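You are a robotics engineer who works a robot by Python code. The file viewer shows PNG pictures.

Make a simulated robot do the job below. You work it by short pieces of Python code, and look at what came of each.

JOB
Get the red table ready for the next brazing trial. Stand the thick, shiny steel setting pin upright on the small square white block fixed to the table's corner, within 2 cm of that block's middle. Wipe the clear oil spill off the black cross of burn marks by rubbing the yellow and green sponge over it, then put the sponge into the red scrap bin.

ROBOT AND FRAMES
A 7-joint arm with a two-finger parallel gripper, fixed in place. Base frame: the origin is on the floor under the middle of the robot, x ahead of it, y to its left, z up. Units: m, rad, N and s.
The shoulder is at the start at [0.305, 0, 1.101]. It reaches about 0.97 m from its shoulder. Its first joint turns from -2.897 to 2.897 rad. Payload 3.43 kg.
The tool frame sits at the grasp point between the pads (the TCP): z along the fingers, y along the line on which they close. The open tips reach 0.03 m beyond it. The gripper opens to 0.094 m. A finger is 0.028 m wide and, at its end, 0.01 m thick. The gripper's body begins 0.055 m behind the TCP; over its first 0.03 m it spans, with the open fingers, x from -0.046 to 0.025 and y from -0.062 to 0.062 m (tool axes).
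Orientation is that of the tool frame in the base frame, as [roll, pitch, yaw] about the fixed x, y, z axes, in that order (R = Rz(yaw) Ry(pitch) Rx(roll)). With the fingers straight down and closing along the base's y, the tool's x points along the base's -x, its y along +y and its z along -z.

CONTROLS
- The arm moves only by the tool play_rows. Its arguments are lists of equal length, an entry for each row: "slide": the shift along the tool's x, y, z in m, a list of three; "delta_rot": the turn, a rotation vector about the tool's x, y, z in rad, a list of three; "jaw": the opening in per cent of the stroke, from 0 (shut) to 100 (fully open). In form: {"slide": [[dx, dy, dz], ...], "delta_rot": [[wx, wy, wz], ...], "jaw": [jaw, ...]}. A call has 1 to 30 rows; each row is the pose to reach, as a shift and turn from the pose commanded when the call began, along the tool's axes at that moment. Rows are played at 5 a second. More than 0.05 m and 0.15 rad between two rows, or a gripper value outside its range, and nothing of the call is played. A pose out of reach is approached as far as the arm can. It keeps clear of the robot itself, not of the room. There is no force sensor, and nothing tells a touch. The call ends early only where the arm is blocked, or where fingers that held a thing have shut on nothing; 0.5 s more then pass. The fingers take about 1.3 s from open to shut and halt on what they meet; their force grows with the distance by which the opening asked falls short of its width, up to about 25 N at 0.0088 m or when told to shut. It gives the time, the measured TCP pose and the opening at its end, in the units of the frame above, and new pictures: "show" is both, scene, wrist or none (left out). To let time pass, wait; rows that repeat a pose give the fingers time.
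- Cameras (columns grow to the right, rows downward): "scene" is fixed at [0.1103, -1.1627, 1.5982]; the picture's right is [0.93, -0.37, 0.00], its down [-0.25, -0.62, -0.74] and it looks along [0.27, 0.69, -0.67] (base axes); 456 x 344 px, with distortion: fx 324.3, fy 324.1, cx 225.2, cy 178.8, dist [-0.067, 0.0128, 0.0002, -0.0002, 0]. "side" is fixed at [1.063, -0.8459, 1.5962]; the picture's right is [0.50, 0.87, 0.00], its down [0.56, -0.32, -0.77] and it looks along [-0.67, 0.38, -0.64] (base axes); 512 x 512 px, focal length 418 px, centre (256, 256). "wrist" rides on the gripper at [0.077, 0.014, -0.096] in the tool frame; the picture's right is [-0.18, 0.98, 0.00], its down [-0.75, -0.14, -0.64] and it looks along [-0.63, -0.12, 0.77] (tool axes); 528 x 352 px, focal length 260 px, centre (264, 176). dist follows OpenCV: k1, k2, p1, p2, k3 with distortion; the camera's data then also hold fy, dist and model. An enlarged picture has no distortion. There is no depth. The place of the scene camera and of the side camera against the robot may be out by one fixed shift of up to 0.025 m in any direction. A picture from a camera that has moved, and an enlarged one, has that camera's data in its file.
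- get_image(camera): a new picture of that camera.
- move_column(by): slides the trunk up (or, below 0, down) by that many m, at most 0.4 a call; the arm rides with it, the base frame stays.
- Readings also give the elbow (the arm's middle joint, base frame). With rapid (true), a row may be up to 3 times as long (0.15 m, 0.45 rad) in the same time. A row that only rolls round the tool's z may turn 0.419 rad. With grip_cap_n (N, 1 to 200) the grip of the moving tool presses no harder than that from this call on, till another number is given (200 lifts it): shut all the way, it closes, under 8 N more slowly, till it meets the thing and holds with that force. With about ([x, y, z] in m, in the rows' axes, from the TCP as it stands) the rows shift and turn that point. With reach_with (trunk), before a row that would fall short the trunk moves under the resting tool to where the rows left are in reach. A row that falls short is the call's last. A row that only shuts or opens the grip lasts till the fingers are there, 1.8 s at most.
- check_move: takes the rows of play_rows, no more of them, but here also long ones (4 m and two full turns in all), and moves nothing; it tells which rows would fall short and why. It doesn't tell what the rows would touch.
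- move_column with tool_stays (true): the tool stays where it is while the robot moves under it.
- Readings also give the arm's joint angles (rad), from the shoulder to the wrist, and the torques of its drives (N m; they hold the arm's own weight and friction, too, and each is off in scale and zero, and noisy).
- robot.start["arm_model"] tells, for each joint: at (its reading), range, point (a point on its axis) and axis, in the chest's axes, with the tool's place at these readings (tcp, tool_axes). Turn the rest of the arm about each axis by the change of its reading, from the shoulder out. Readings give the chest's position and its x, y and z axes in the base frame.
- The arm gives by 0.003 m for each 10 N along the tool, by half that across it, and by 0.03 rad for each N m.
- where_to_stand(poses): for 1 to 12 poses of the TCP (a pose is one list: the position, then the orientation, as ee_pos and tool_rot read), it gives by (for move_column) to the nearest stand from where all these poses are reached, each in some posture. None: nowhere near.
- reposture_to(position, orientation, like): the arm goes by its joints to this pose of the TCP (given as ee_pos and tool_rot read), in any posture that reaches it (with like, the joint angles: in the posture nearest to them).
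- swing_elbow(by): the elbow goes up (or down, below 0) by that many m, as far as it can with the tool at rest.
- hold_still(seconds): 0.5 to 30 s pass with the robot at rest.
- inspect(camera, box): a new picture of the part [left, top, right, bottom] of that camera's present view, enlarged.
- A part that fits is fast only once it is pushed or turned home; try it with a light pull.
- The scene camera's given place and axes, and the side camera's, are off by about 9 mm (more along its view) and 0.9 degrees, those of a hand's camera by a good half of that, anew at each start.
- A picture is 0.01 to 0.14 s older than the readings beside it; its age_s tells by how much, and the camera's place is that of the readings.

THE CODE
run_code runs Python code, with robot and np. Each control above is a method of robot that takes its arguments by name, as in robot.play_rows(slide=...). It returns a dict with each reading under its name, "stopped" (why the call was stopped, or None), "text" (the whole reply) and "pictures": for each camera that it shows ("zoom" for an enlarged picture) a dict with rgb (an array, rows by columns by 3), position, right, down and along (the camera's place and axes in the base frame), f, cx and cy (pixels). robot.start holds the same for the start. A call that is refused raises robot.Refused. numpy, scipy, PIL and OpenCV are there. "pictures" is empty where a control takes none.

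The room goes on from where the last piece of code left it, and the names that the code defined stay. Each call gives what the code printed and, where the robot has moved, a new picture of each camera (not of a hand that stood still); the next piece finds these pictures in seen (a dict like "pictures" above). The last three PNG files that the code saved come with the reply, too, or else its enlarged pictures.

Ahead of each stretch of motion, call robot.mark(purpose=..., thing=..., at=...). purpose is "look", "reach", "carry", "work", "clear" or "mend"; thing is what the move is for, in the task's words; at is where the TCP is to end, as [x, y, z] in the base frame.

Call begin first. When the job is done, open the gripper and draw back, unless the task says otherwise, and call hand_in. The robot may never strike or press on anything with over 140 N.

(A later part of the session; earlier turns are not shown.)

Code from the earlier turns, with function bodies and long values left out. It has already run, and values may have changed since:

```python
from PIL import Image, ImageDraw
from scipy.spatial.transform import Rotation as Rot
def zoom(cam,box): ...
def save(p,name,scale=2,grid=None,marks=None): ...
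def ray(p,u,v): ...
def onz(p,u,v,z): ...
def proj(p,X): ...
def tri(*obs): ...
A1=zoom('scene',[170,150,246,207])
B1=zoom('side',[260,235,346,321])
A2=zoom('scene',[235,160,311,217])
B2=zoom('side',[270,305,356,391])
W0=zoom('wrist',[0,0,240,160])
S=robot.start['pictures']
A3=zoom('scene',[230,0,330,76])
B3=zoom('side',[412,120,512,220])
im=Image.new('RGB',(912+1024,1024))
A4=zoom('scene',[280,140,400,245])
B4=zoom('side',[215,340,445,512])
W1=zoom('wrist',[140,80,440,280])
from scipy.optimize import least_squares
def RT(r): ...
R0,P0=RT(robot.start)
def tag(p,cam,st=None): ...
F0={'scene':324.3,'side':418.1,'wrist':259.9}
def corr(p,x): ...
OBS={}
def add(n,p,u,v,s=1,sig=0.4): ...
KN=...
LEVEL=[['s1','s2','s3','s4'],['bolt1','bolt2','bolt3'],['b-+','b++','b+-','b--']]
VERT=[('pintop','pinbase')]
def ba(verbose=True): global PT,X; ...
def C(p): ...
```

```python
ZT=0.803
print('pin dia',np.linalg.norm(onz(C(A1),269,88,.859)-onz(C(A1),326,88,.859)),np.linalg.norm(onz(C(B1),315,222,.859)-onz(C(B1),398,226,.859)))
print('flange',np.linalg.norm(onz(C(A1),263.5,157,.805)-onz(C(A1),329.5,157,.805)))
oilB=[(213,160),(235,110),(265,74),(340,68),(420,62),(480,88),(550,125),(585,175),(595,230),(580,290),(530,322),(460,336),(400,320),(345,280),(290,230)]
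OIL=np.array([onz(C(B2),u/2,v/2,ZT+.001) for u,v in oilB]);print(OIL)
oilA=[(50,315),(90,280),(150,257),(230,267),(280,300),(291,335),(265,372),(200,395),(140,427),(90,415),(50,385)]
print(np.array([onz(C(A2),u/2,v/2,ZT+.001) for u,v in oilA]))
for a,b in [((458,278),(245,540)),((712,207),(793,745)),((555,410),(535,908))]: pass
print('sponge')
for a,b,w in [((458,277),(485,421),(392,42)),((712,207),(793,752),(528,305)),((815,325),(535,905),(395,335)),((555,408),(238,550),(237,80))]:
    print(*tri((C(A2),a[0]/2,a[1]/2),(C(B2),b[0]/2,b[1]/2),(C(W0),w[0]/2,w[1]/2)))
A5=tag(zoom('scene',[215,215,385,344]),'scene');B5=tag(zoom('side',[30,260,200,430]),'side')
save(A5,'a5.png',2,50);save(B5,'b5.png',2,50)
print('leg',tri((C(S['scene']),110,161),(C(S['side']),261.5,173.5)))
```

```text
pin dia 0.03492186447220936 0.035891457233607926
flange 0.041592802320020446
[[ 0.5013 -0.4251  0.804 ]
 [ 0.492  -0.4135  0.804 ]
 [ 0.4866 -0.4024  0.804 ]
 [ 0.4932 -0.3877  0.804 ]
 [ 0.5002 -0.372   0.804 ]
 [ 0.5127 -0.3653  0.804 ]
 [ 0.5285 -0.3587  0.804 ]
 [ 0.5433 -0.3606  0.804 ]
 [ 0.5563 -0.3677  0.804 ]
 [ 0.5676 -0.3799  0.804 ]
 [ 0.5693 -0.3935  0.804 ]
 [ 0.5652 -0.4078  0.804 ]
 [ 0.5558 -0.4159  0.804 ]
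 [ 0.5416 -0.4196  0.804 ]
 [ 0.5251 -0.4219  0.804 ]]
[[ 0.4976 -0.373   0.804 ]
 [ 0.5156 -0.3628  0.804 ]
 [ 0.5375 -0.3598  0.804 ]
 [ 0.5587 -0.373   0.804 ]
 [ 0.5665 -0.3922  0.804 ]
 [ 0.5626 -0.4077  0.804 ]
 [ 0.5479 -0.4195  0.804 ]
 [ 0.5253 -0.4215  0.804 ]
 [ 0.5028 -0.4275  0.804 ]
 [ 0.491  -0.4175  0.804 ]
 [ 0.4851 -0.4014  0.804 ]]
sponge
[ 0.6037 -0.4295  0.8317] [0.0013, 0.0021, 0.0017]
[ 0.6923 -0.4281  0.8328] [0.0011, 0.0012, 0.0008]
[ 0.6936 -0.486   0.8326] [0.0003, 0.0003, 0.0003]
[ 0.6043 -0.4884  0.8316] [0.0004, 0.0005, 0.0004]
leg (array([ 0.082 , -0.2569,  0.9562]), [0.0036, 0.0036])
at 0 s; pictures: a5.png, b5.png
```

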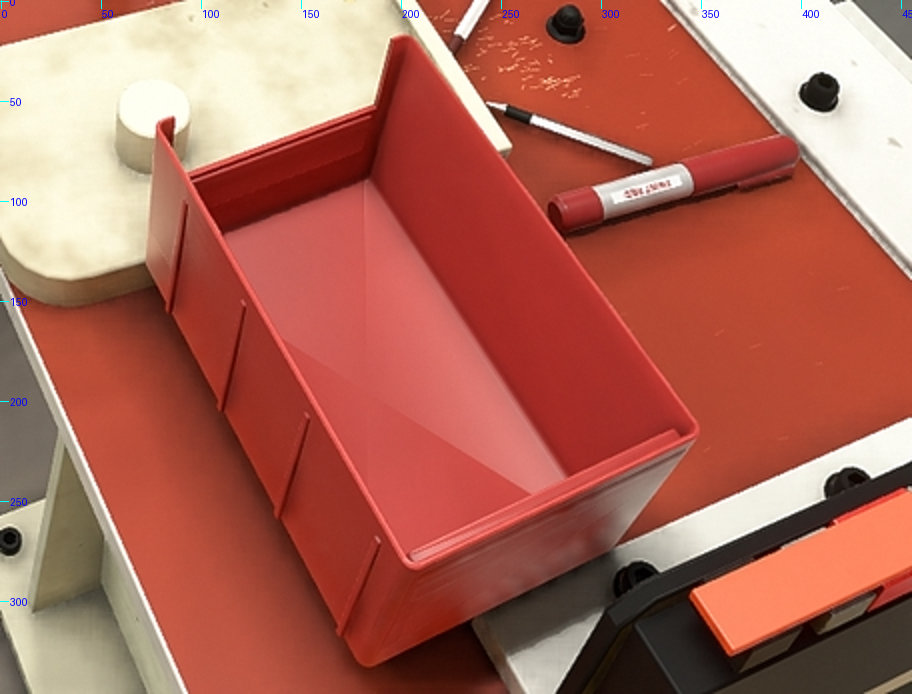

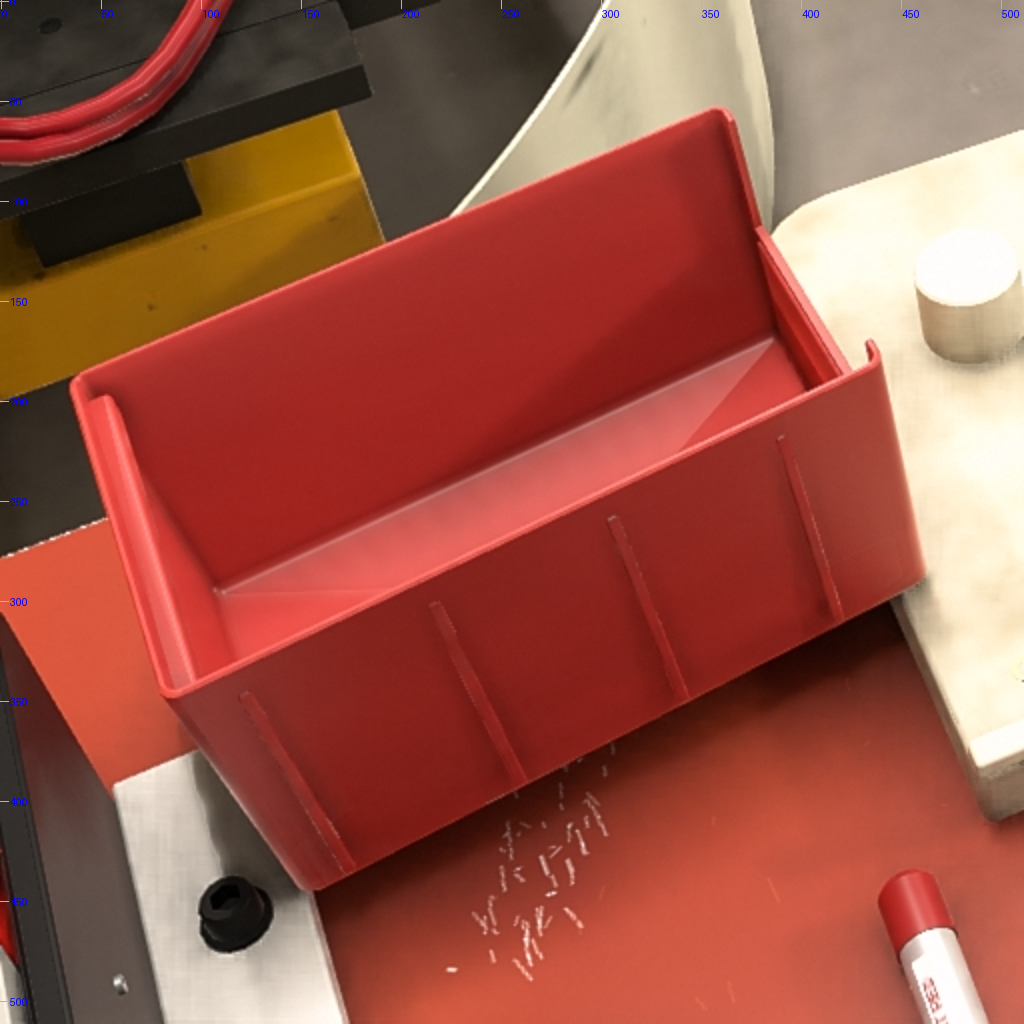

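```python
BIN={}
for n,a,b in [('x-y+',(163,121),(722,110)),('x+y+',(405,37),(879,360)),('x+y-',(697,432),(170,695)),('x-y-',(412,567),(74,380)),('lip x-',(190,178),(760,230))]:
    BIN[n]=tri((C(A5),a[0]/2,a[1]/2),(C(B5),b[0]/2,b[1]/2));print(n,BIN[n])
print('floor',onz(C(B5),770/2,340/2,.835),onz(C(B5),218/2,592/2,.82),onz(C(A5),368/2,181/2,.835))
print('outer bottom',onz(C(B5),926/2,582/2,.832),onz(C(B5),312/2,890/2,.82),onz(C(A5),368/2,666/2,.82))
M=robot.start['arm_model']
def fk(q,chest=np.array(robot.start['chest position'])):
    Rm=np.eye(3);t=np.zeros(3);pts=[]
    for i in range(7):
        a=np.array(M['axis'][i]);p=np.array(M['point'][i]);Ri=Rot.from_rotvec(a/np.linalg.norm(a)*(q[i]-M['at'][i])).as_matrix()
        pts.append(Rm@p+t+chest)
        t=Rm@(p-Ri@p)+t;Rm=Rm@Ri
    return Rm@np.array(M['tcp'])+t+chest,Rm@np.array(M['tool_axes']).T,np.array(pts)
def Rdown(yaw=0): return Rot.from_euler('z',yaw).as_matrix()@np.diag([-1.,1,-1])
CMD={'P':P0.copy(),'R':R0.copy(),'jaw':100}
def torows(Ps,Rs,J):
    return dict(slide=[(CMD['R'].T@(p-CMD['P'])).tolist() for p in Ps],delta_rot=[Rot.from_matrix(CMD['R'].T@r).as_rotvec().tolist() for r in Rs],jaw=[float(j) for j in J])
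def eul(R): return Rot.from_matrix(R).as_euler('xyz').tolist()
way=[[.45,-.295,.96],[.45,-.295,.85],[.45,-.295,.9],[.341,-.307,.9],[.341,-.307,.875],[.341,-.307,.96],[.648,-.458,.93],[.648,-.458,.84],[.49,-.39,.84],[.53,-.39,1.0],[.43,-.79,1.03],[.43,-.79,.88]]
print(robot.check_move(**torows([np.array(w) for w in way],[Rdown()]*len(way),[100]*len(way)))['text'])
print(robot.where_to_stand(poses=[w+eul(Rdown()) for w in way])['text'])
```

```text
x-y+ (array([ 0.3611, -0.7062,  0.9573]), [0.0007, 0.0007])
x+y+ (array([ 0.5007, -0.7005,  0.9544]), [0.0006, 0.0006])
x+y- (array([ 0.5087, -0.9296,  0.9435]), [0.0006, 0.0006])
x-y- (array([ 0.3656, -0.9349,  0.9446]), [0.0008, 0.0008])
lip x- (array([ 0.3776, -0.7071,  0.9073]), [0.0028, 0.0028])
floor [ 0.3626 -0.7074  0.835 ] [ 0.3647 -0.923   0.82  ] [ 0.4972 -0.702   0.835 ]
outer bottom [ 0.4998 -0.6978  0.832 ] [ 0.5042 -0.9194  0.82  ] [ 0.3712 -0.9254  0.82  ]
would fall short: row 2, 3, 4, 5, 6, 7, 11, 12 (row 2: the arm would meet the robot's body; short by 0.093 m and 0.0 rad; no clear posture reaches the last pose from here; it does with the tool turned by [-0.524, 0.0, 0.0] rad about the base axes; with reach_with the robot looks for a place from which the rows are in reach)
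by: None
at 0 s; pictures: scene, wrist, side
```

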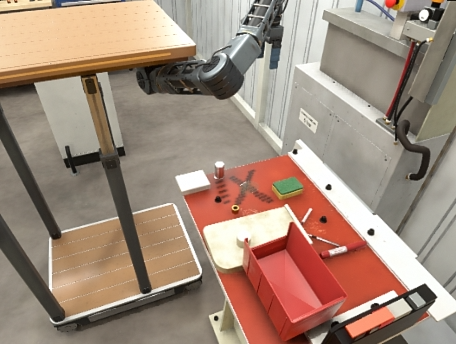

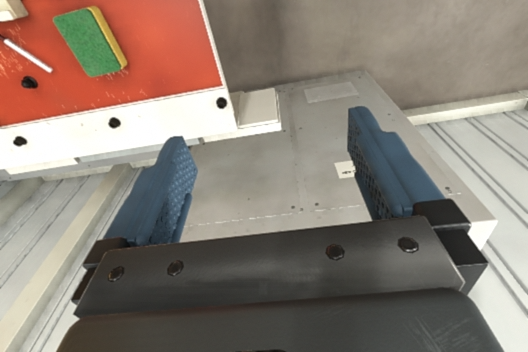

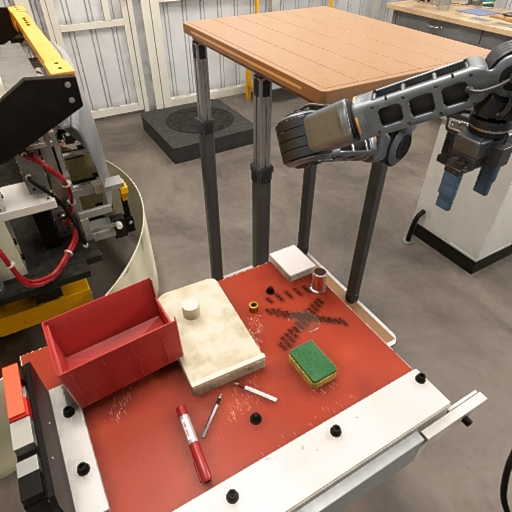

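```python
def Rbin(t,yaw=-np.pi/2): return Rot.from_euler('x',-t).as_matrix()@Rdown(yaw)
print(Rbin(.4))
pp=[w+eul(Rdown()) for w in way[:10]]
for name,ps in [('pin',pp[:6]),('all',pp),('bin.4',[[.433,-.80,.89]+eul(Rbin(.4))]),('bin.3',[[.433,-.79,.88]+eul(Rbin(.3))])]:
    r=robot.where_to_stand(poses=ps);print(name,r['text'])
for w in way[:6]:
    print(w,robot.check_move(**torows([np.array([.5,-.295,1.0]),np.array(w)],[Rdown()]*2,[100]*2))['text'])
def elbows(P,R,sh):
    W=np.array(P)-.205*R[:,2];Sx=np.array([.304,.001,sh]);d=W-Sx;L=np.linalg.norm(d);n=d/L
    a=(.404**2-.359**2+L*L)/(2*L);h=np.sqrt(max(0,.404**2-a*a))
    up=np.array([0,0,1.])-n*n[2];up/=np.linalg.norm(up);rt=np.cross(n,up)
    out=[]
    for ph in (0,20,40,60,80):
        E=Sx+a*n+h*(up*np.cos(np.radians(ph))+rt*np.sin(np.radians(ph)))
        out.append((ph,np.round(E-[0,0,sh],3).tolist()))
    return round(L,3),out
for sh in (1.1,1.25,1.3,1.35):
    print(sh)
    for P in ([.45,-.295,.96],[.341,-.307,.87],[.341,-.307,.94]): print(' ',P,elbows(P,Rdown(),sh))
    print('  bin',[elbows([.433,-.80,.885],Rbin(t),sh)[0] for t in(.3,.4,.5,.6)])
```

```text
[[-0.      1.      0.    ]
 [ 0.9211  0.     -0.3894]
 [-0.3894 -0.     -0.9211]]
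pin by: 0.0
all by: 0.0
bin.4 by: None
bin.3 by: None
[0.45, -0.295, 0.96] every row is in reach
[0.45, -0.295, 0.85] would fall short: row 2 (row 2: the arm would meet the robot's body; short by 0.047 m and 0.0 rad; another posture of the arm reaches the last pose; with reach_with the robot looks for a place from which the rows are in reach)
[0.45, -0.295, 0.9] would fall short: row 2 (row 2: the arm would meet the robot's body; short by 0.024 m and 0.0 rad; another posture of the arm reaches the last pose; with reach_with the robot looks for a place from which the rows are in reach)
[0.341, -0.307, 0.9] would fall short: row 2 (row 2: the arm would meet the robot's body; short by 0.13 m and 0.0 rad; another posture of the arm reaches the last pose; with reach_with the robot looks for a place from which the rows are in reach)
[0.341, -0.307, 0.875] would fall short: row 2 (row 2: the arm would meet the robot's body; short by 0.132 m and 0.0 rad; another posture of the arm reaches the last pose; with reach_with the robot looks for a place from which the rows are in reach)
[0.341, -0.307, 0.96] would fall short: row 2 (row 2: the arm would meet the robot's body; short by 0.102 m and 0.0 rad; another posture of the arm reaches the last pose; with reach_with the robot looks for a place from which the rows are in reach)
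1.1
  [0.45, -0.295, 0.96] (np.float64(0.336), [(0, [0.37, -0.133, 0.375]), (20, [0.268, -0.188, 0.355]), (40, [0.181, -0.243, 0.297]), (60, [0.121, -0.293, 0.209]), (80, [0.094, -0.33, 0.1])])
  [0.341, -0.307, 0.87] (np.float64(0.311), [(0, [0.332, -0.235, 0.327]), (20, [0.215, -0.247, 0.306]), (40, [0.112, -0.255, 0.246]), (60, [0.034, -0.257, 0.155]), (80, [-0.007, -0.253, 0.043])])
  [0.341, -0.307, 0.94] (np.float64(0.313), [(0, [0.323, -0.158, 0.371]), (20, [0.207, -0.175, 0.35]), (40, [0.105, -0.196, 0.291]), (60, [0.03, -0.218, 0.201]), (80, [-0.009, -0.239, 0.09])])
  bin [np.float64(0.752), np.float64(0.733), np.float64(0.715), np.float64(0.699)]
1.25
  [0.45, -0.295, 0.96] (np.float64(0.341), [(0, [0.436, -0.266, 0.273]), (20, [0.33, -0.313, 0.253]), (40, [0.232, -0.345, 0.196]), (60, [0.154, -0.358, 0.109]), (80, [0.106, -0.351, 0.002])])
  [0.341, -0.307, 0.87] (np.float64(0.356), [(0, [0.347, -0.358, 0.18]), (20, [0.232, -0.362, 0.163]), (40, [0.129, -0.345, 0.112]), (60, [0.05, -0.311, 0.035]), (80, [0.004, -0.262, -0.061])])
  [0.341, -0.307, 0.94] (np.float64(0.328), [(0, [0.341, -0.311, 0.254]), (20, [0.225, -0.318, 0.234]), (40, [0.121, -0.312, 0.178]), (60, [0.041, -0.292, 0.092]), (80, [-0.003, -0.261, -0.013])])
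  bin [np.float64(0.77), np.float64(0.754), np.float64(0.738), np.float64(0.724)]
1.3
  [0.45, -0.295, 0.96] (np.float64(0.357), [(0, [0.453, -0.301, 0.224]), (20, [0.347, -0.344, 0.205]), (40, [0.247, -0.369, 0.151]), (60, [0.165, -0.372, 0.069]), (80, [0.111, -0.352, -0.032])])
  [0.341, -0.307, 0.87] (np.float64(0.383), [(0, [0.35, -0.38, 0.126]), (20, [0.237, -0.382, 0.11]), (40, [0.135, -0.36, 0.064]), (60, [0.057, -0.318, -0.006]), (80, [0.01, -0.261, -0.093])])
  [0.341, -0.307, 0.94] (np.float64(0.347), [(0, [0.346, -0.346, 0.202]), (20, [0.23, -0.351, 0.184]), (40, [0.127, -0.337, 0.131]), (60, [0.047, -0.307, 0.051]), (80, [0.001, -0.263, -0.047])])
  bin [np.float64(0.783), np.float64(0.767), np.float64(0.752), np.float64(0.739)]
1.35
  [0.45, -0.295, 0.96] (np.float64(0.378), [(0, [0.466, -0.327, 0.172]), (20, [0.36, -0.368, 0.155]), (40, [0.259, -0.387, 0.105]), (60, [0.175, -0.381, 0.029]), (80, [0.116, -0.351, -0.065])])
  [0.341, -0.307, 0.87] (np.float64(0.415), [(0, [0.351, -0.393, 0.073]), (20, [0.242, -0.394, 0.059]), (40, [0.142, -0.369, 0.018]), (60, [0.065, -0.322, -0.046]), (80, [0.019, -0.258, -0.124])])
  [0.341, -0.307, 0.94] (np.float64(0.372), [(0, [0.349, -0.372, 0.148]), (20, [0.235, -0.375, 0.131]), (40, [0.133, -0.355, 0.083]), (60, [0.054, -0.316, 0.01]), (80, [0.008, -0.262, -0.08])])
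  bin [np.float64(0.798), np.float64(0.783), np.float64(0.769), np.float64(0.757)]
at 0 s; pictures: scene, wrist, side
```

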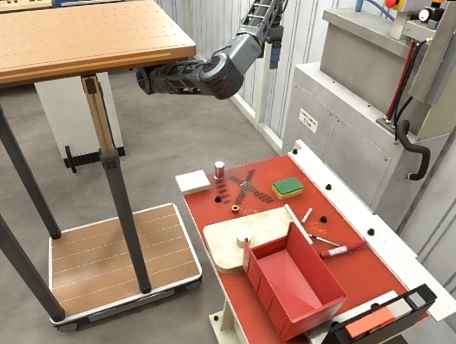

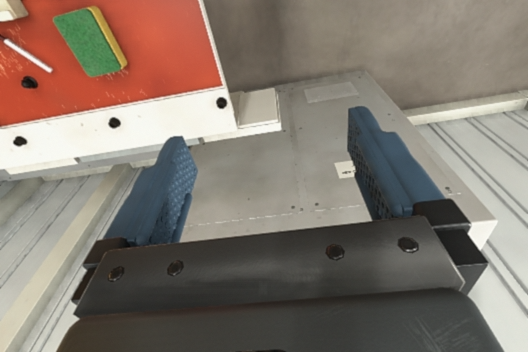

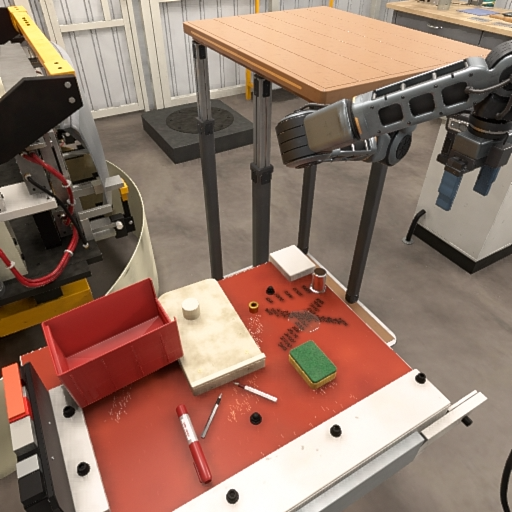

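```python
def chk(Ps,Rs):
    return robot.check_move(**torows([np.array(p,float) for p in Ps],Rs,[100]*len(Ps)))['text']
for y in(-.78,-.80):
  for t in (.3,.4,.5,.6,.7):
    print(y,t,robot.where_to_stand(poses=[[.433,y,.89]+eul(Rbin(t))])['text'],chk([[.55,-.4,1.0],[.433,-.7,1.02],[.433,y,.89]],[Rdown(),Rbin(t),Rbin(t)])[:170])
print()
for az in (0,-.5,-1.0,-1.57):
  for t in (.4,.7,1.0):
    # wrist leans toward azimuth az
    Rr=Rot.from_euler('z',az).as_matrix()@Rot.from_euler('y',t).as_matrix()@Rdown()
    print(az,t,chk([np.array([.45,-.295,.845])-.1*Rr[:,2],[.45,-.295,.845],[.45,-.295,.89],[.341,-.307,.89],[.341,-.307,.87],np.array([.341,-.307,.87])-.07*Rr[:,2]],[Rr]*6)[:190])
```

```text
-0.78 0.3 by: None every row is in reach
-0.78 0.4 by: 0.0 every row is in reach
-0.78 0.5 by: 0.0 every row is in reach
-0.78 0.6 by: 0.0 every row is in reach
-0.78 0.7 by: 0.0 every row is in reach
-0.8 0.3 by: None every row is in reach
-0.8 0.4 by: None every row is in reach
-0.8 0.5 by: 0.0 every row is in reach
-0.8 0.6 by: 0.0 every row is in reach
-0.8 0.7 by: 0.0 every row is in reach

0 0.4 would fall short: row 4, 5, 6 (row 4: the arm would meet the robot's body; short by 0.043 m and 0.0 rad; another posture of the arm reaches the last pose; with reach_with the robot looks for
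0 0.7 every row is in reach
0 1.0 every row is in reach
-0.5 0.4 would fall short: row 4, 5, 6 (row 4: the arm would meet the robot's body; short by 0.061 m and 0.0 rad; another posture of the arm reaches the last pose; with reach_with the robot looks for
-0.5 0.7 every row is in reach
-0.5 1.0 every row is in reach
-1.0 0.4 would fall short: row 4, 5, 6 (row 4: the arm would meet the robot's body; short by 0.093 m and 0.0 rad; another posture of the arm reaches the last pose; with reach_with the robot looks for
-1.0 0.7 would fall short: row 4, 5, 6 (row 4: the arm would meet the robot's body; short by 0.047 m and 0.0 rad; another posture of the arm reaches the last pose; with reach_with the robot looks for
-1.0 1.0 every row is in reach
-1.57 0.4 would fall short: row 1, 2, 3, 4, 5, 6 (row 1: the arm would meet the robot's body; short by 0.034 m and 0.14 rad; another posture of the arm reaches the last pose; with reach_with the robot
-1.57 0.7 would fall short: row 2, 4, 5, 6 (row 2: the arm would meet the robot's body; short by 0.098 m and 0.0 rad; another posture of the arm reaches the last pose; with reach_with the robot looks 
-1.57 1.0 would fall short: row 4, 5, 6 (row 4: the arm would meet the robot's body; short by 0.109 m and 0.0 rad; another posture of the arm reaches the last pose; with reach_with the robot looks for
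at 0 s; pictures: scene, wrist, side
```

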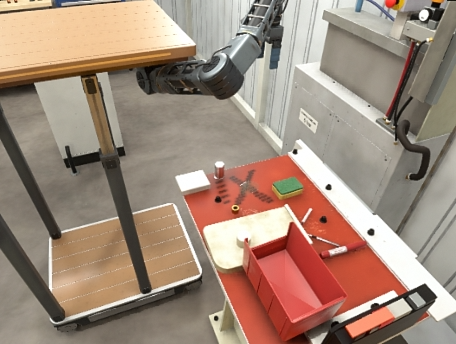

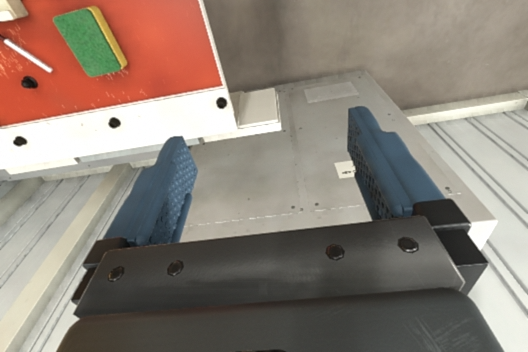

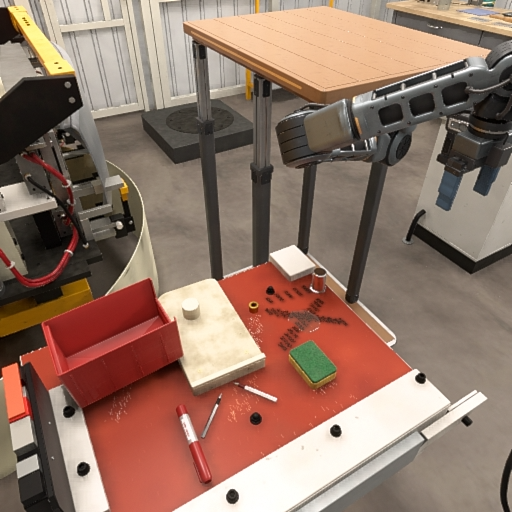

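```python
from scipy.spatial.transform import Slerp
from scipy.ndimage import gaussian_filter1d
def plan(wps,v=.04,w=.12,rnd=.02,ramp=2.5,start=None):
    st=start or CMD
    Ps=[st['P']]+[np.array(a[0],float) for a in wps];Rs=[st['R']]+[a[1] for a in wps];J=[st['jaw']]+[a[2] for a in wps]
    vs=[a[3] if len(a)>3 else v for a in wps]
    seg=[max(np.linalg.norm(Ps[i+1]-Ps[i])/vs[i],Rot.from_matrix(Rs[i].T@Rs[i+1]).magnitude()/w,1e-3) for i in range(len(wps))]
    s=np.concatenate([[0],np.cumsum(seg)]);N=2000;u=np.linspace(0,s[-1],N)
    q=Slerp(s,Rot.from_matrix(np.array(Rs)))(u)
    D=np.column_stack([np.interp(u,s,np.array(Ps)[:,k]) for k in range(3)]+[(Rot.from_matrix(Rs[0]).inv()*q).as_rotvec(),np.interp(u,s,J)])
    if len(wps)>1 and rnd>0:
        ext=np.vstack([2*D[0]-D[:0:-1],D,2*D[-1]-D[-2::-1]])
        D=gaussian_filter1d(ext,rnd/v/s[-1]*N,axis=0)[N-1:2*N-1]
    ra=min(ramp,s[-1]);n=int(np.ceil(s[-1]+ra))
    t=np.linspace(0,n,2001);vel=np.clip(np.minimum(t,n-t)/ra,0,1);c=np.concatenate([[0],np.cumsum((vel[1:]+vel[:-1])/2)]);c*=s[-1]/c[-1]
    uu=np.interp(np.arange(1,n+1),t,c)
    E=np.column_stack([np.interp(uu,u,D[:,k]) for k in range(7)])
    return list(E[:,:3]),[Rs[0]@Rot.from_rotvec(e).as_matrix() for e in E[:,3:6]],list(np.clip(E[:,6],0,100).round(2))
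LOG=[]
def play(Ps,Rs,J,**kw):
    global last
    rows=torows(Ps,Rs,J)
    t=robot.check_move(**rows)['text']
    if not t.startswith('every row'):
        print('NOT PLAYED',t);return None
    last=robot.play_rows(**rows,**kw);LOG.append(last)
    Rm,Pm=RT(last)
    if last['stopped']: print('STOPPED',last['stopped']);CMD.update(P=Pm,R=Rm,jaw=J[-1])
    else: CMD.update(P=np.array(Ps[-1]),R=Rs[-1],jaw=J[-1])
    print(len(Ps),'rows');print(last['text']);print('err',Pm-Ps[-1],Rot.from_matrix(Rm@Rs[-1].T).as_rotvec())
    return last
Rp=Rot.from_euler('y',.7).as_matrix()@Rdown()
G=np.array([.450,-.295,.845]);pre=G-.085*Rp[:,2]
pl=plan([(pre,Rp,80)])
print(chk(pl[0]+[G,G+[0,0,.045],[.341,-.307,.89],[.341,-.307,.868],[.33,-.307,.868],np.array([.341,-.307,.87])-.08*Rp[:,2]],pl[1]+[Rp]*6))
robot.mark(purpose='reach',thing='steel setting pin',at=G.tolist())
r=play(*pl)
```

```text
every row is in reach
12 rows
time_s: 3.4
ee_pos: [0.5047, -0.294, 0.9118]
tool_rot: [-3.139, -0.698, -3.141]
gripper_width: 0.0771
joint angles: [1.627, 1.888, -1.89, 2.119, 1.958, -1.789, 0.384]
joint torques: [-1.0, 16.68, 12.11, -0.75, 0.15, -1.04, 0.02]
elbow: [0.3215, -0.3886, 1.2156]
joints allow a turn about the tool's z of: [0.349, -3.316]
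trunk travel left (down, up): [-0.216, 0.274]
chest position: [0.3055, 0.001, 1.1003]
chest axes: [[1.0, 0.0, -0.0012], [0.0, 1.0, 0.0007], [0.0012, -0.0007, 1.0]]
err [-0.0001  0.001   0.0018] [-0.002  -0.002   0.0023]
at 3 s; pictures: scene, wrist, side
```

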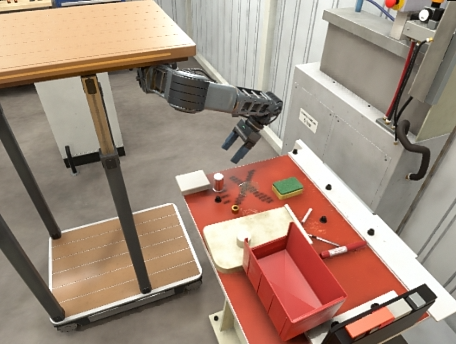

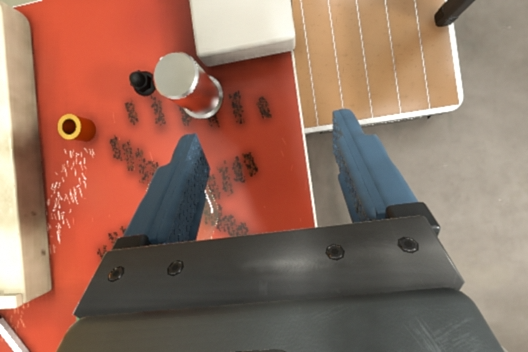

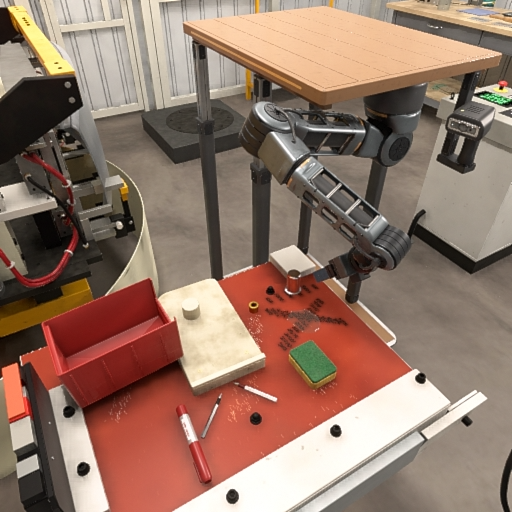

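```python
st1=last;R1,P1=RT(st1)
A6=tag(zoom('scene',[185,140,261,197]),'scene');B6=tag(zoom('side',[255,235,341,321]),'side');W6=tag(zoom('wrist',[45,0,315,180]),'wrist',st1)
save(A6,'a6.png',2,50);save(B6,'b6.png',2,50);save(W6,'w6.png',2,50,marks=[proj(C(W6),PT[n]) for n in('b++','b+-','bbot','nutbase','brass','pinbase')])
```

```text
at 3 s; pictures: a6.png, b6.png, w6.png
```

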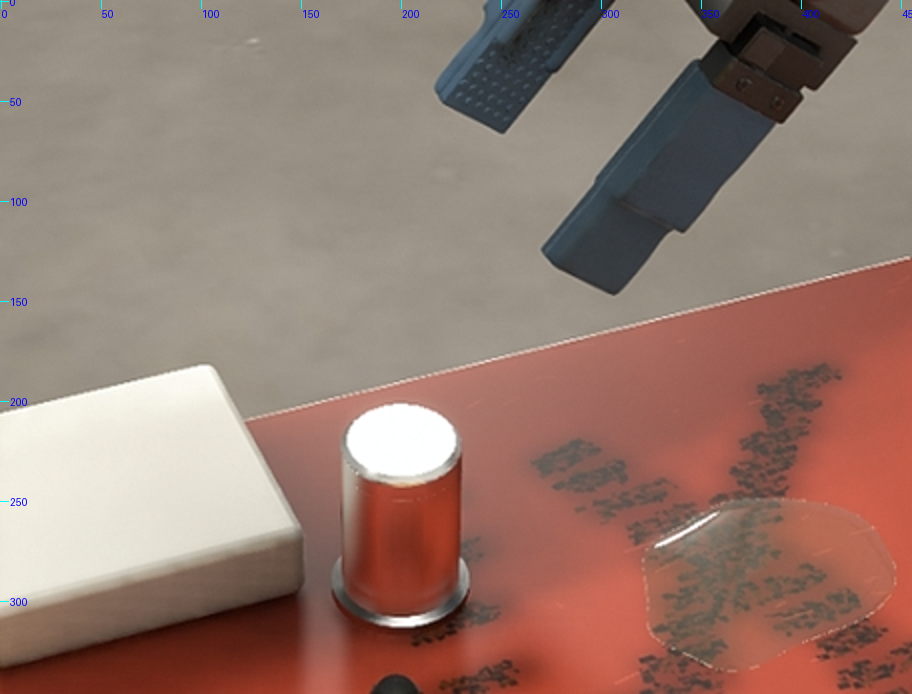

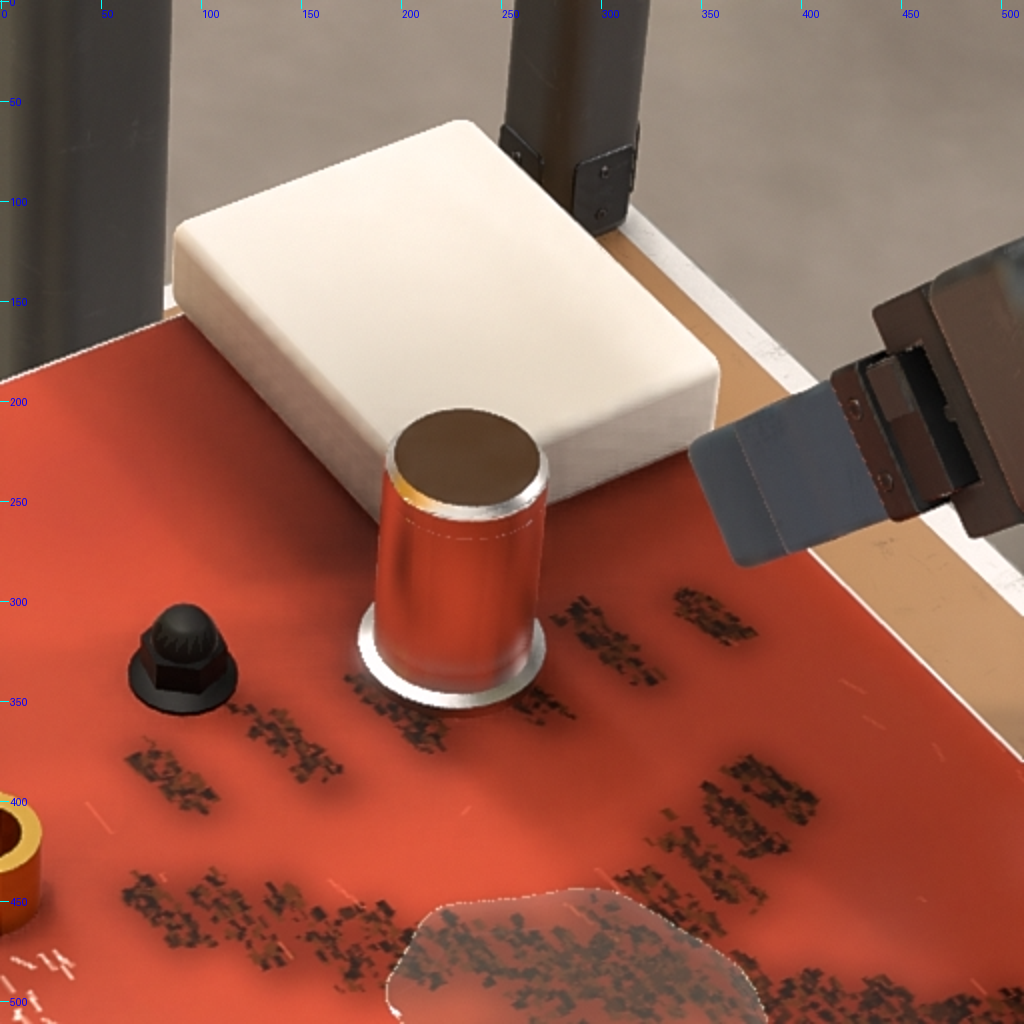

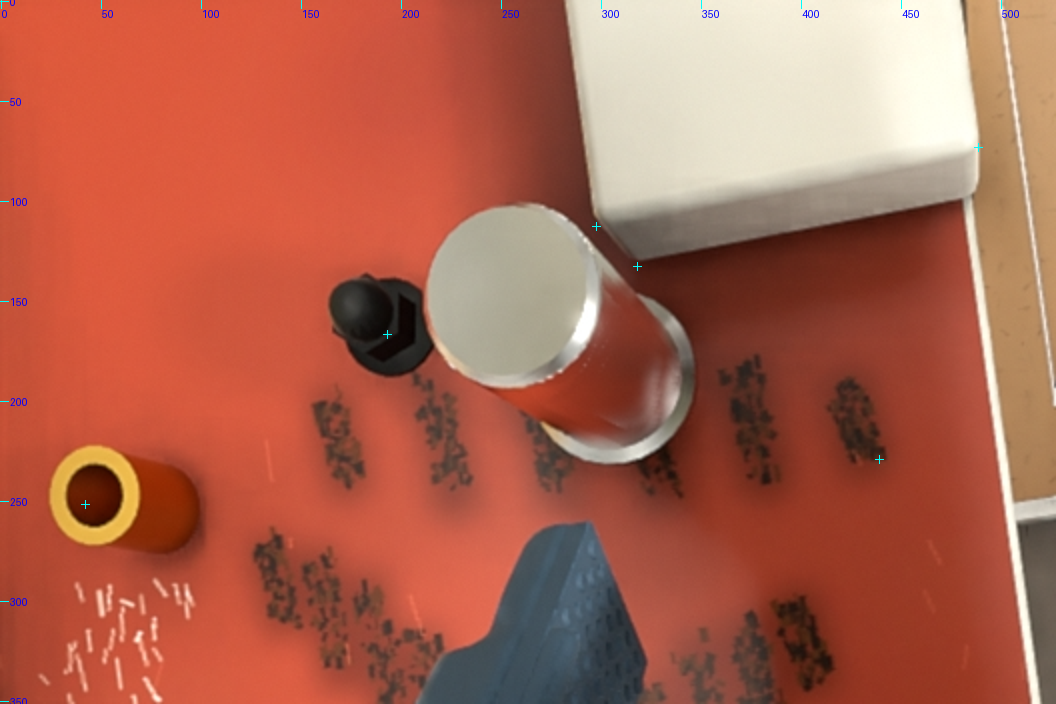

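```python
add('brass',W6,94.5,495,2,.4);add('nutbase',W6,391,326,2,.6);add('bbot',W6,638,261,2,1);add('b+-',W6,598,219,2,1.2);add('b++',W6,977,146,2,1.2)
add('pt2',A6,401.5,440,2,.25);add('pt2',B6,466.5,457,2,.25);add('pt2',W6,508,291,2,.4)
add('pb2',A6,400.5,583,2,.25);add('pb2',B6,452,644,2,.25);add('pb2',W6,613,377,2,.6)
VERT.append(('pt2','pb2'))
add('m1',B6,715,616,2,.5);add('m1',W6,857,421,2,.8)
h=st1['gripper_width']/2
KN+=[(A6,251.5,66.5,.4,R1,P1,(-1,h,.03)),(A6,220.5,51,.4,R1,P1,(1,h,.03)),(A6,271,125.5,.4,R1,P1,(1,-h,.03)),(B6,356,254.5,.6,R1,P1,(0,-h-.007,.03)),(W6,295,261,1.5,R1,P1,(1,-h,.03)),(W6,323.5,331,1.5,R1,P1,(-1,-h,.03))]
ba()
```

```text
cost 15.13185042437394 100 max 1.7223597925049927
[-0.0027 -0.001   0.0088  0.006  -0.0189 -0.0078  0.0001  0.     -0.0072
 -0.0033 -0.002  -0.0059  0.0064 -0.0002 -0.0033  0.0054  0.0013 -0.0023
  0.0011  0.0044  0.0013  0.0134 -0.0001]
b-+ [ 0.286  -0.2655  0.8256] [0.0021 0.002  0.0017]
b++ [ 0.3932 -0.2646  0.8255] [0.0014 0.001  0.0017]
b+- [ 0.3929 -0.3485  0.8255] [0.0014 0.001  0.0016]
b-- [ 0.2866 -0.3494  0.8256] [0.002  0.0019 0.0017]
bbot [ 0.3924 -0.3477  0.8014] [0.0014 0.001  0.0021]
pintop [ 0.4488 -0.2953  0.8598] [0.001  0.0009 0.0015]
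pinbase [ 0.4487 -0.2953  0.8034] [0.0011 0.0009 0.0016]
nutbase [ 0.397  -0.4133  0.8018] [0.0011 0.0008 0.0014]
s1 [ 0.7908 -0.4535  0.808 ] [0.0012 0.0013 0.0018]
s2 [ 0.7866 -0.5814  0.808 ] [0.0014 0.0015 0.0019]
s3 [ 0.8039 -0.5604  0.808 ] [0.0014 0.0015 0.0019]
s4 [ 0.7711 -0.6499  0.808 ] [0.0016 0.0016 0.0019]
bolt1 [ 0.7912 -0.2771  0.822 ] [0.0012 0.0013 0.0019]
bolt2 [ 0.7928 -0.5078  0.8219] [0.0014 0.0015 0.0019]
bolt3 [ 0.7963 -0.7348  0.8218] [0.0019 0.0019 0.002 ]
penend [ 0.6772 -0.5702  0.8049] [0.0015 0.0015 0.002 ]
penj [ 0.619  -0.6124  0.8061] [0.0016 0.0015 0.0019]
ring [ 0.5563 -0.574   0.8305] [0.0014 0.0013 0.0017]
brass [ 0.4319 -0.4844  0.8201] [0.001  0.001  0.0013]
wood [ 0.3817 -0.2825  1.2967] [0.0038 0.0046 0.0031]
pt2 [ 0.4205 -0.3569  0.8595] [0.0009 0.0006 0.0012]
pb2 [ 0.4203 -0.3571  0.803 ] [0.001  0.0006 0.0014]
m1 [ 0.4402 -0.2996  0.8009] [0.0014 0.0008 0.0027]
at 3 s; pictures: none, as the robot has not moved
```

```python
ZT=.8015
Rp=Rot.from_euler('z',-.2).as_matrix()@Rot.from_euler('y',.7).as_matrix()@Rdown()
G=np.array([.4215,-.3577,.847]);pre=G-.07*Rp[:,2]
BC=np.mean([PT[n] for n in('b-+','b++','b+-','b--')],0);print(BC)
pl=plan([(pre,Rp,64),(G,Rp,64,.022)],v=.03,rnd=.012,ramp=2)
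for p in pl[0]: print(Rp.T@(p-G))
D=np.array([BC[0]+.001,BC[1],G[2]+.024])
t=chk(pl[0]+[G+[0,0,.045],D+[0,0,.02],D,D-.08*Rp[:,2]],pl[1]+[Rp]*4);print(t)
if t.startswith('every'):
    robot.mark(purpose='reach',thing='steel setting pin',at=G.tolist())
    r=play(*pl)
```

```text
[ 0.3397 -0.307   0.8256]
[-0.0112  0.071  -0.0907]
[-0.0079  0.0499 -0.0845]
[-0.0035  0.0219 -0.0763]
[-0.0003  0.0021 -0.0641]
[-0.      0.     -0.0434]
[ 0.     -0.     -0.0217]
[ 0.      0.     -0.0054]
[-0.  0.  0.]
every row is in reach
8 rows
time_s: 5.5
ee_pos: [0.4198, -0.3579, 0.8485]
tool_rot: [3.139, -0.698, 2.945]
gripper_width: 0.0611
joint angles: [1.838, 1.812, -2.021, 2.051, 1.813, -1.73, 0.305]
joint torques: [-1.11, 17.84, 11.76, -0.28, 0.03, -0.88, -0.09]
elbow: [0.2317, -0.3906, 1.178]
joints allow a turn about the tool's z of: [1.745, -3.316]
trunk travel left (down, up): [-0.216, 0.274]
chest position: [0.3063, -0.0004, 1.0984]
chest axes: [[1.0, 0.0, -0.0011], [0.0, 1.0, 0.0008], [0.0011, -0.0008, 1.0]]
err [-0.0017 -0.0002  0.0015] [ 0.0016 -0.0024  0.0017]
at 5 s; pictures: scene, wrist, side
```

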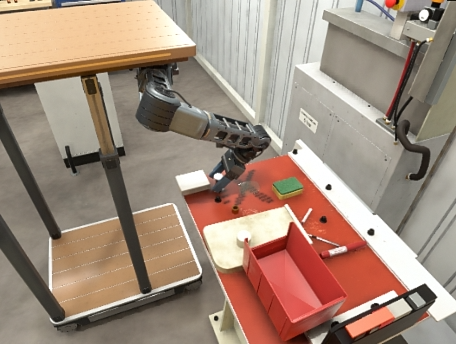

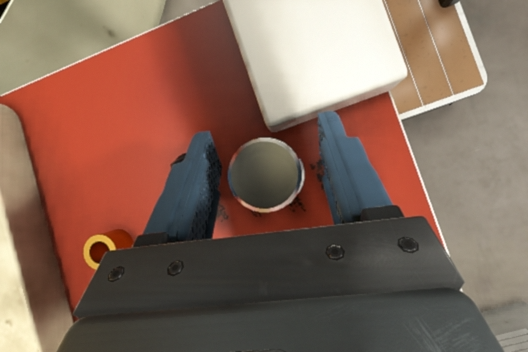

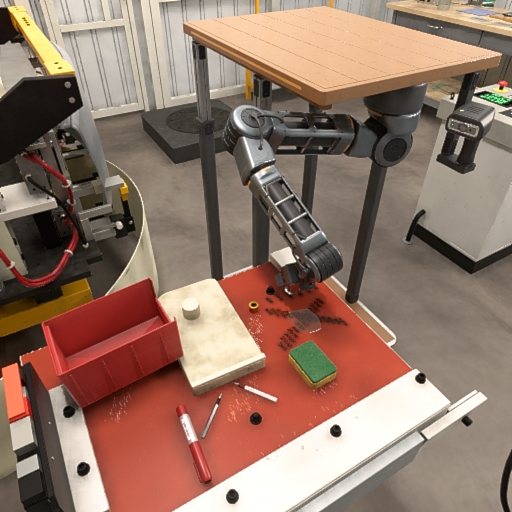

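```python
w=tag(seen['wrist'],'wrist',last);print(onz(C(w),266.5,175,.8585))
robot.mark(purpose='reach',thing='steel setting pin',at=G.tolist())
r=play([G],[Rp],[0])
stG=last
A7=tag(zoom('scene',[175,145,251,202]),'scene');W7=tag(zoom('wrist',[180,100,360,220]),'wrist',last)
save(A7,'a7.png',2,50);save(W7,'w7.png',1.5,50)
```

```text
[ 0.4202 -0.3569  0.8585]
1 rows
time_s: 6.4
ee_pos: [0.4201, -0.3579, 0.8487]
tool_rot: [3.139, -0.698, 2.947]
gripper_width: 0.0375
joint angles: [1.84, 1.812, -2.019, 2.051, 1.813, -1.728, 0.305]
joint torques: [-0.55, 17.97, 12.5, -0.54, -0.1, -1.21, -0.1]
elbow: [0.2317, -0.3906, 1.178]
joints allow a turn about the tool's z of: [1.745, -3.316]
trunk travel left (down, up): [-0.216, 0.274]
chest position: [0.3063, -0.0004, 1.0984]
chest axes: [[1.0, 0.0, -0.0011], [0.0, 1.0, 0.0008], [0.0011, -0.0008, 1.0]]
err [-0.0014 -0.0002  0.0017] [ 0.0016 -0.0024  0.0037]
at 6 s; pictures: scene, wrist, side, a7.png, w7.png
```

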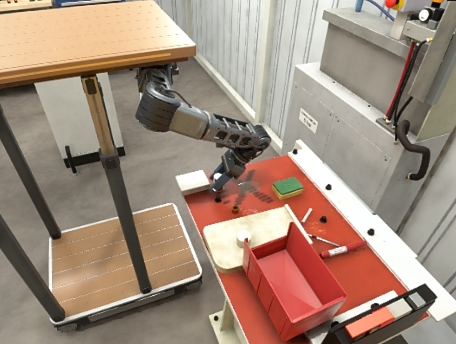

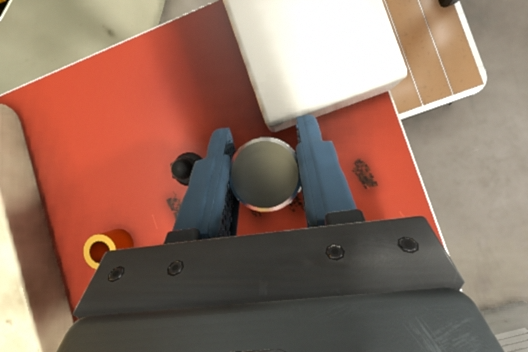

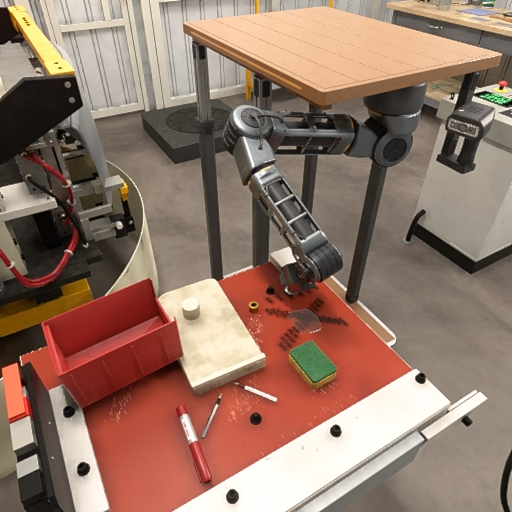

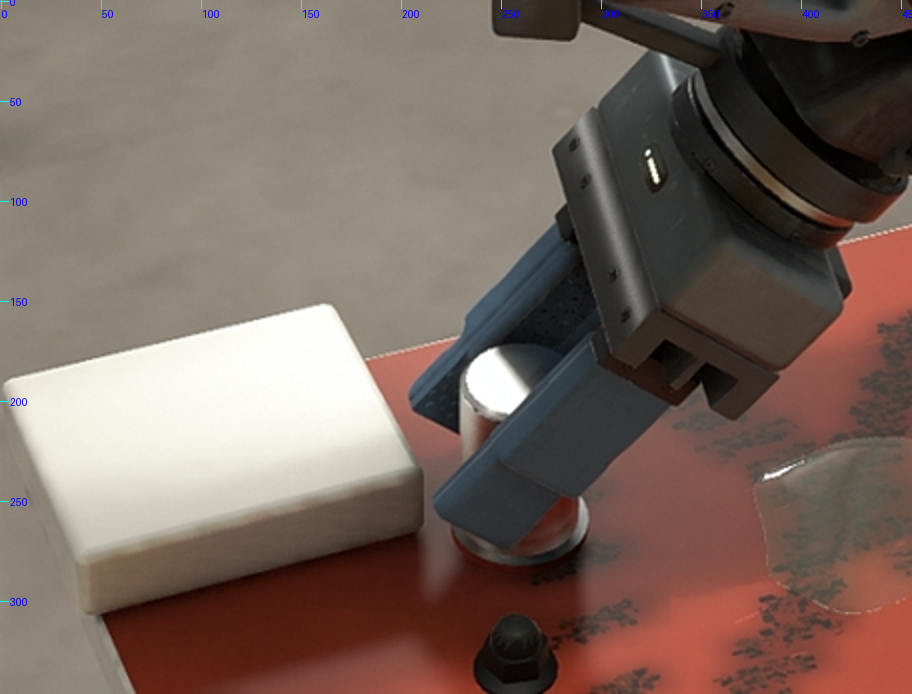

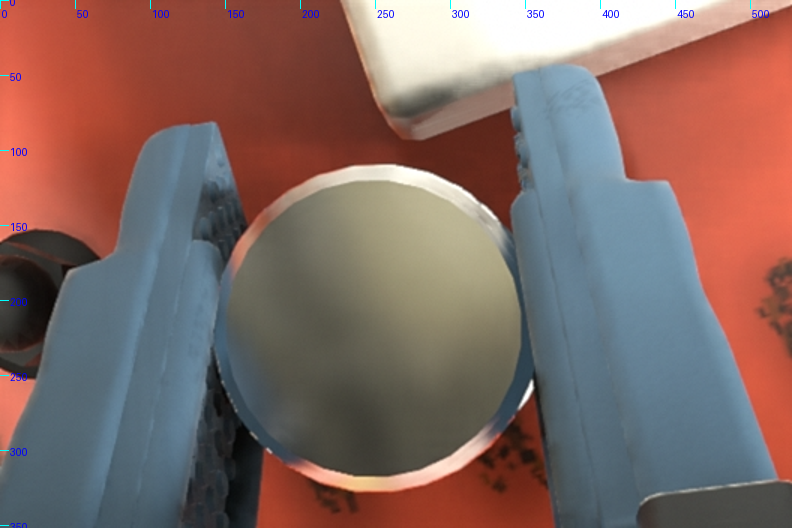

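```python
D=np.array([BC[0]+.001,BC[1]-.0007,G[2]+.0242])
pl=plan([(G+[0,0,.052],Rp,0),(D+[0,0,.028],Rp,0),(D+[0,0,.006],Rp,0,.014)],v=.022,rnd=.009,ramp=2)
for p in pl[0]: print(p-G)
robot.mark(purpose='carry',thing='steel setting pin',at=D.tolist())
r=play(*pl)
A8=tag(zoom('scene',[160,135,236,192]),'scene');W8=tag(zoom('wrist',[180,100,360,220]),'wrist',last)
save(A8,'a8.png',2,50);save(W8,'w8.png',1.5,50)
```

```text
[ 0.    -0.     0.005]
[-0.      0.      0.0202]
[-0.0004  0.0002  0.0399]
[-0.008   0.0049  0.0512]
[-0.0244  0.0151  0.0521]
[-0.0416  0.0257  0.0521]
[-0.0587  0.0363  0.0521]
[-0.0747  0.0462  0.0513]
[-0.0807  0.0499  0.0429]
[-0.0808  0.05    0.0334]
[-0.0808  0.05    0.0302]
11 rows
time_s: 9.1
ee_pos: [0.3412, -0.3067, 0.8788]
tool_rot: [3.139, -0.698, 2.945]
gripper_width: 0.0374
joint angles: [2.059, 1.88, -1.967, 2.325, 1.796, -1.724, 0.36]
joint torques: [-0.88, 16.89, 12.04, 0.21, 0.42, -1.85, -0.08]
elbow: [0.1555, -0.3621, 1.2086]
joints allow a turn about the tool's z of: [0.349, -3.316]
trunk travel left (down, up): [-0.216, 0.274]
chest position: [0.3062, -0.0004, 1.0988]
chest axes: [[1.0, 0.0, -0.001], [0.0, 1.0, 0.0008], [0.001, -0.0008, 1.0]]
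err [0.0005 0.001  0.0016] [ 0.0016 -0.0024  0.0017]
at 9 s; pictures: scene, wrist, side, a8.png, w8.png
```

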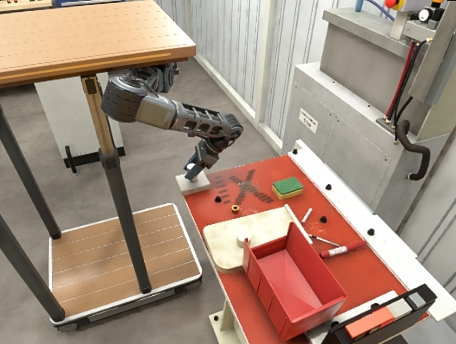

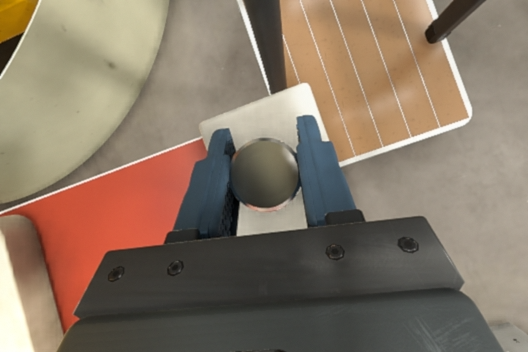

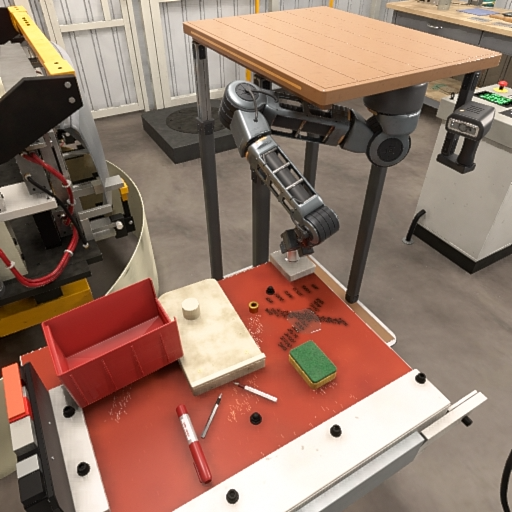

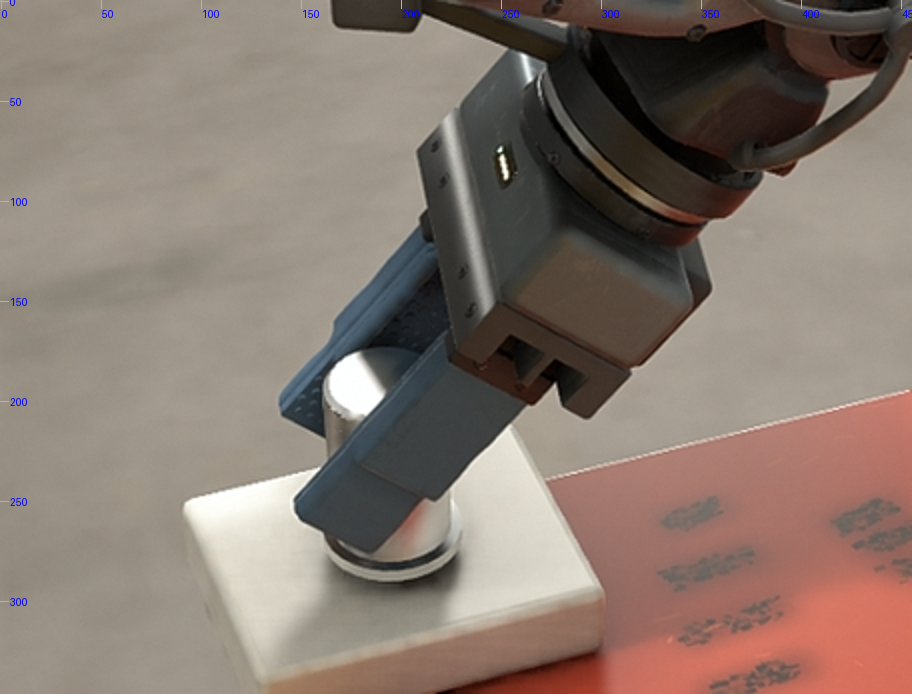

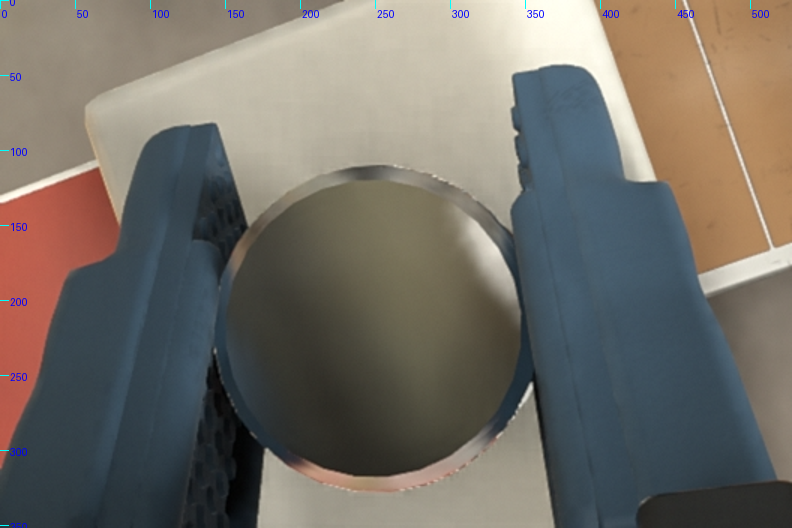

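```python
robot.mark(purpose='carry',thing='steel setting pin',at=D.tolist())
r=play([D+[0,0,.002],D-[0,0,.0003]],[Rp]*2,[0,0])
A9=tag(zoom('scene',[160,135,236,192]),'scene');save(A9,'a9.png',2,50)
robot.mark(purpose='clear',thing='steel setting pin',at=D.tolist())
r=play([CMD['P']],[Rp],[70])
B9=tag(zoom('side',[255,215,341,301]),'side');save(B9,'b9.png',2,50)
```

```text
2 rows
time_s: 9.6
ee_pos: [0.3414, -0.3074, 0.8752]
tool_rot: [3.141, -0.698, 2.945]
gripper_width: 0.0374
joint angles: [2.056, 1.871, -1.976, 2.321, 1.787, -1.723, 0.363]
joint torques: [-1.1, 13.73, 9.85, -0.24, -0.22, 0.64, -0.12]
elbow: [0.1569, -0.3601, 1.2041]
joints allow a turn about the tool's z of: [0.698, -3.316]
trunk travel left (down, up): [-0.216, 0.274]
chest position: [0.3052, -0.0005, 1.0989]
chest axes: [[1.0, 0.0, -0.0009], [0.0, 1.0, 0.0007], [0.0009, -0.0007, 1.0]]
err [0.0007 0.0003 0.0043] [ 0.0001 -0.0021  0.003 ]
1 rows
time_s: 10.8
ee_pos: [0.3412, -0.3075, 0.8724]
tool_rot: [3.139, -0.698, 2.945]
gripper_width: 0.066
joint angles: [2.054, 1.868, -1.981, 2.32, 1.782, -1.721, 0.363]
joint torques: [-1.16, 15.88, 10.44, 0.08, 0.15, -0.99, -0.01]
elbow: [0.1518, -0.3635, 1.2039]
joints allow a turn about the tool's z of: [0.698, -3.316]
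trunk travel left (down, up): [-0.216, 0.274]
chest position: [0.3053, -0.0006, 1.0986]
chest axes: [[1.0, 0.0, -0.001], [0.0, 1.0, 0.0007], [0.001, -0.0007, 1.0]]
err [0.0005 0.0002 0.0015] [ 0.0016 -0.0024  0.0017]
at 11 s; pictures: scene, wrist, side, a9.png, b9.png
```

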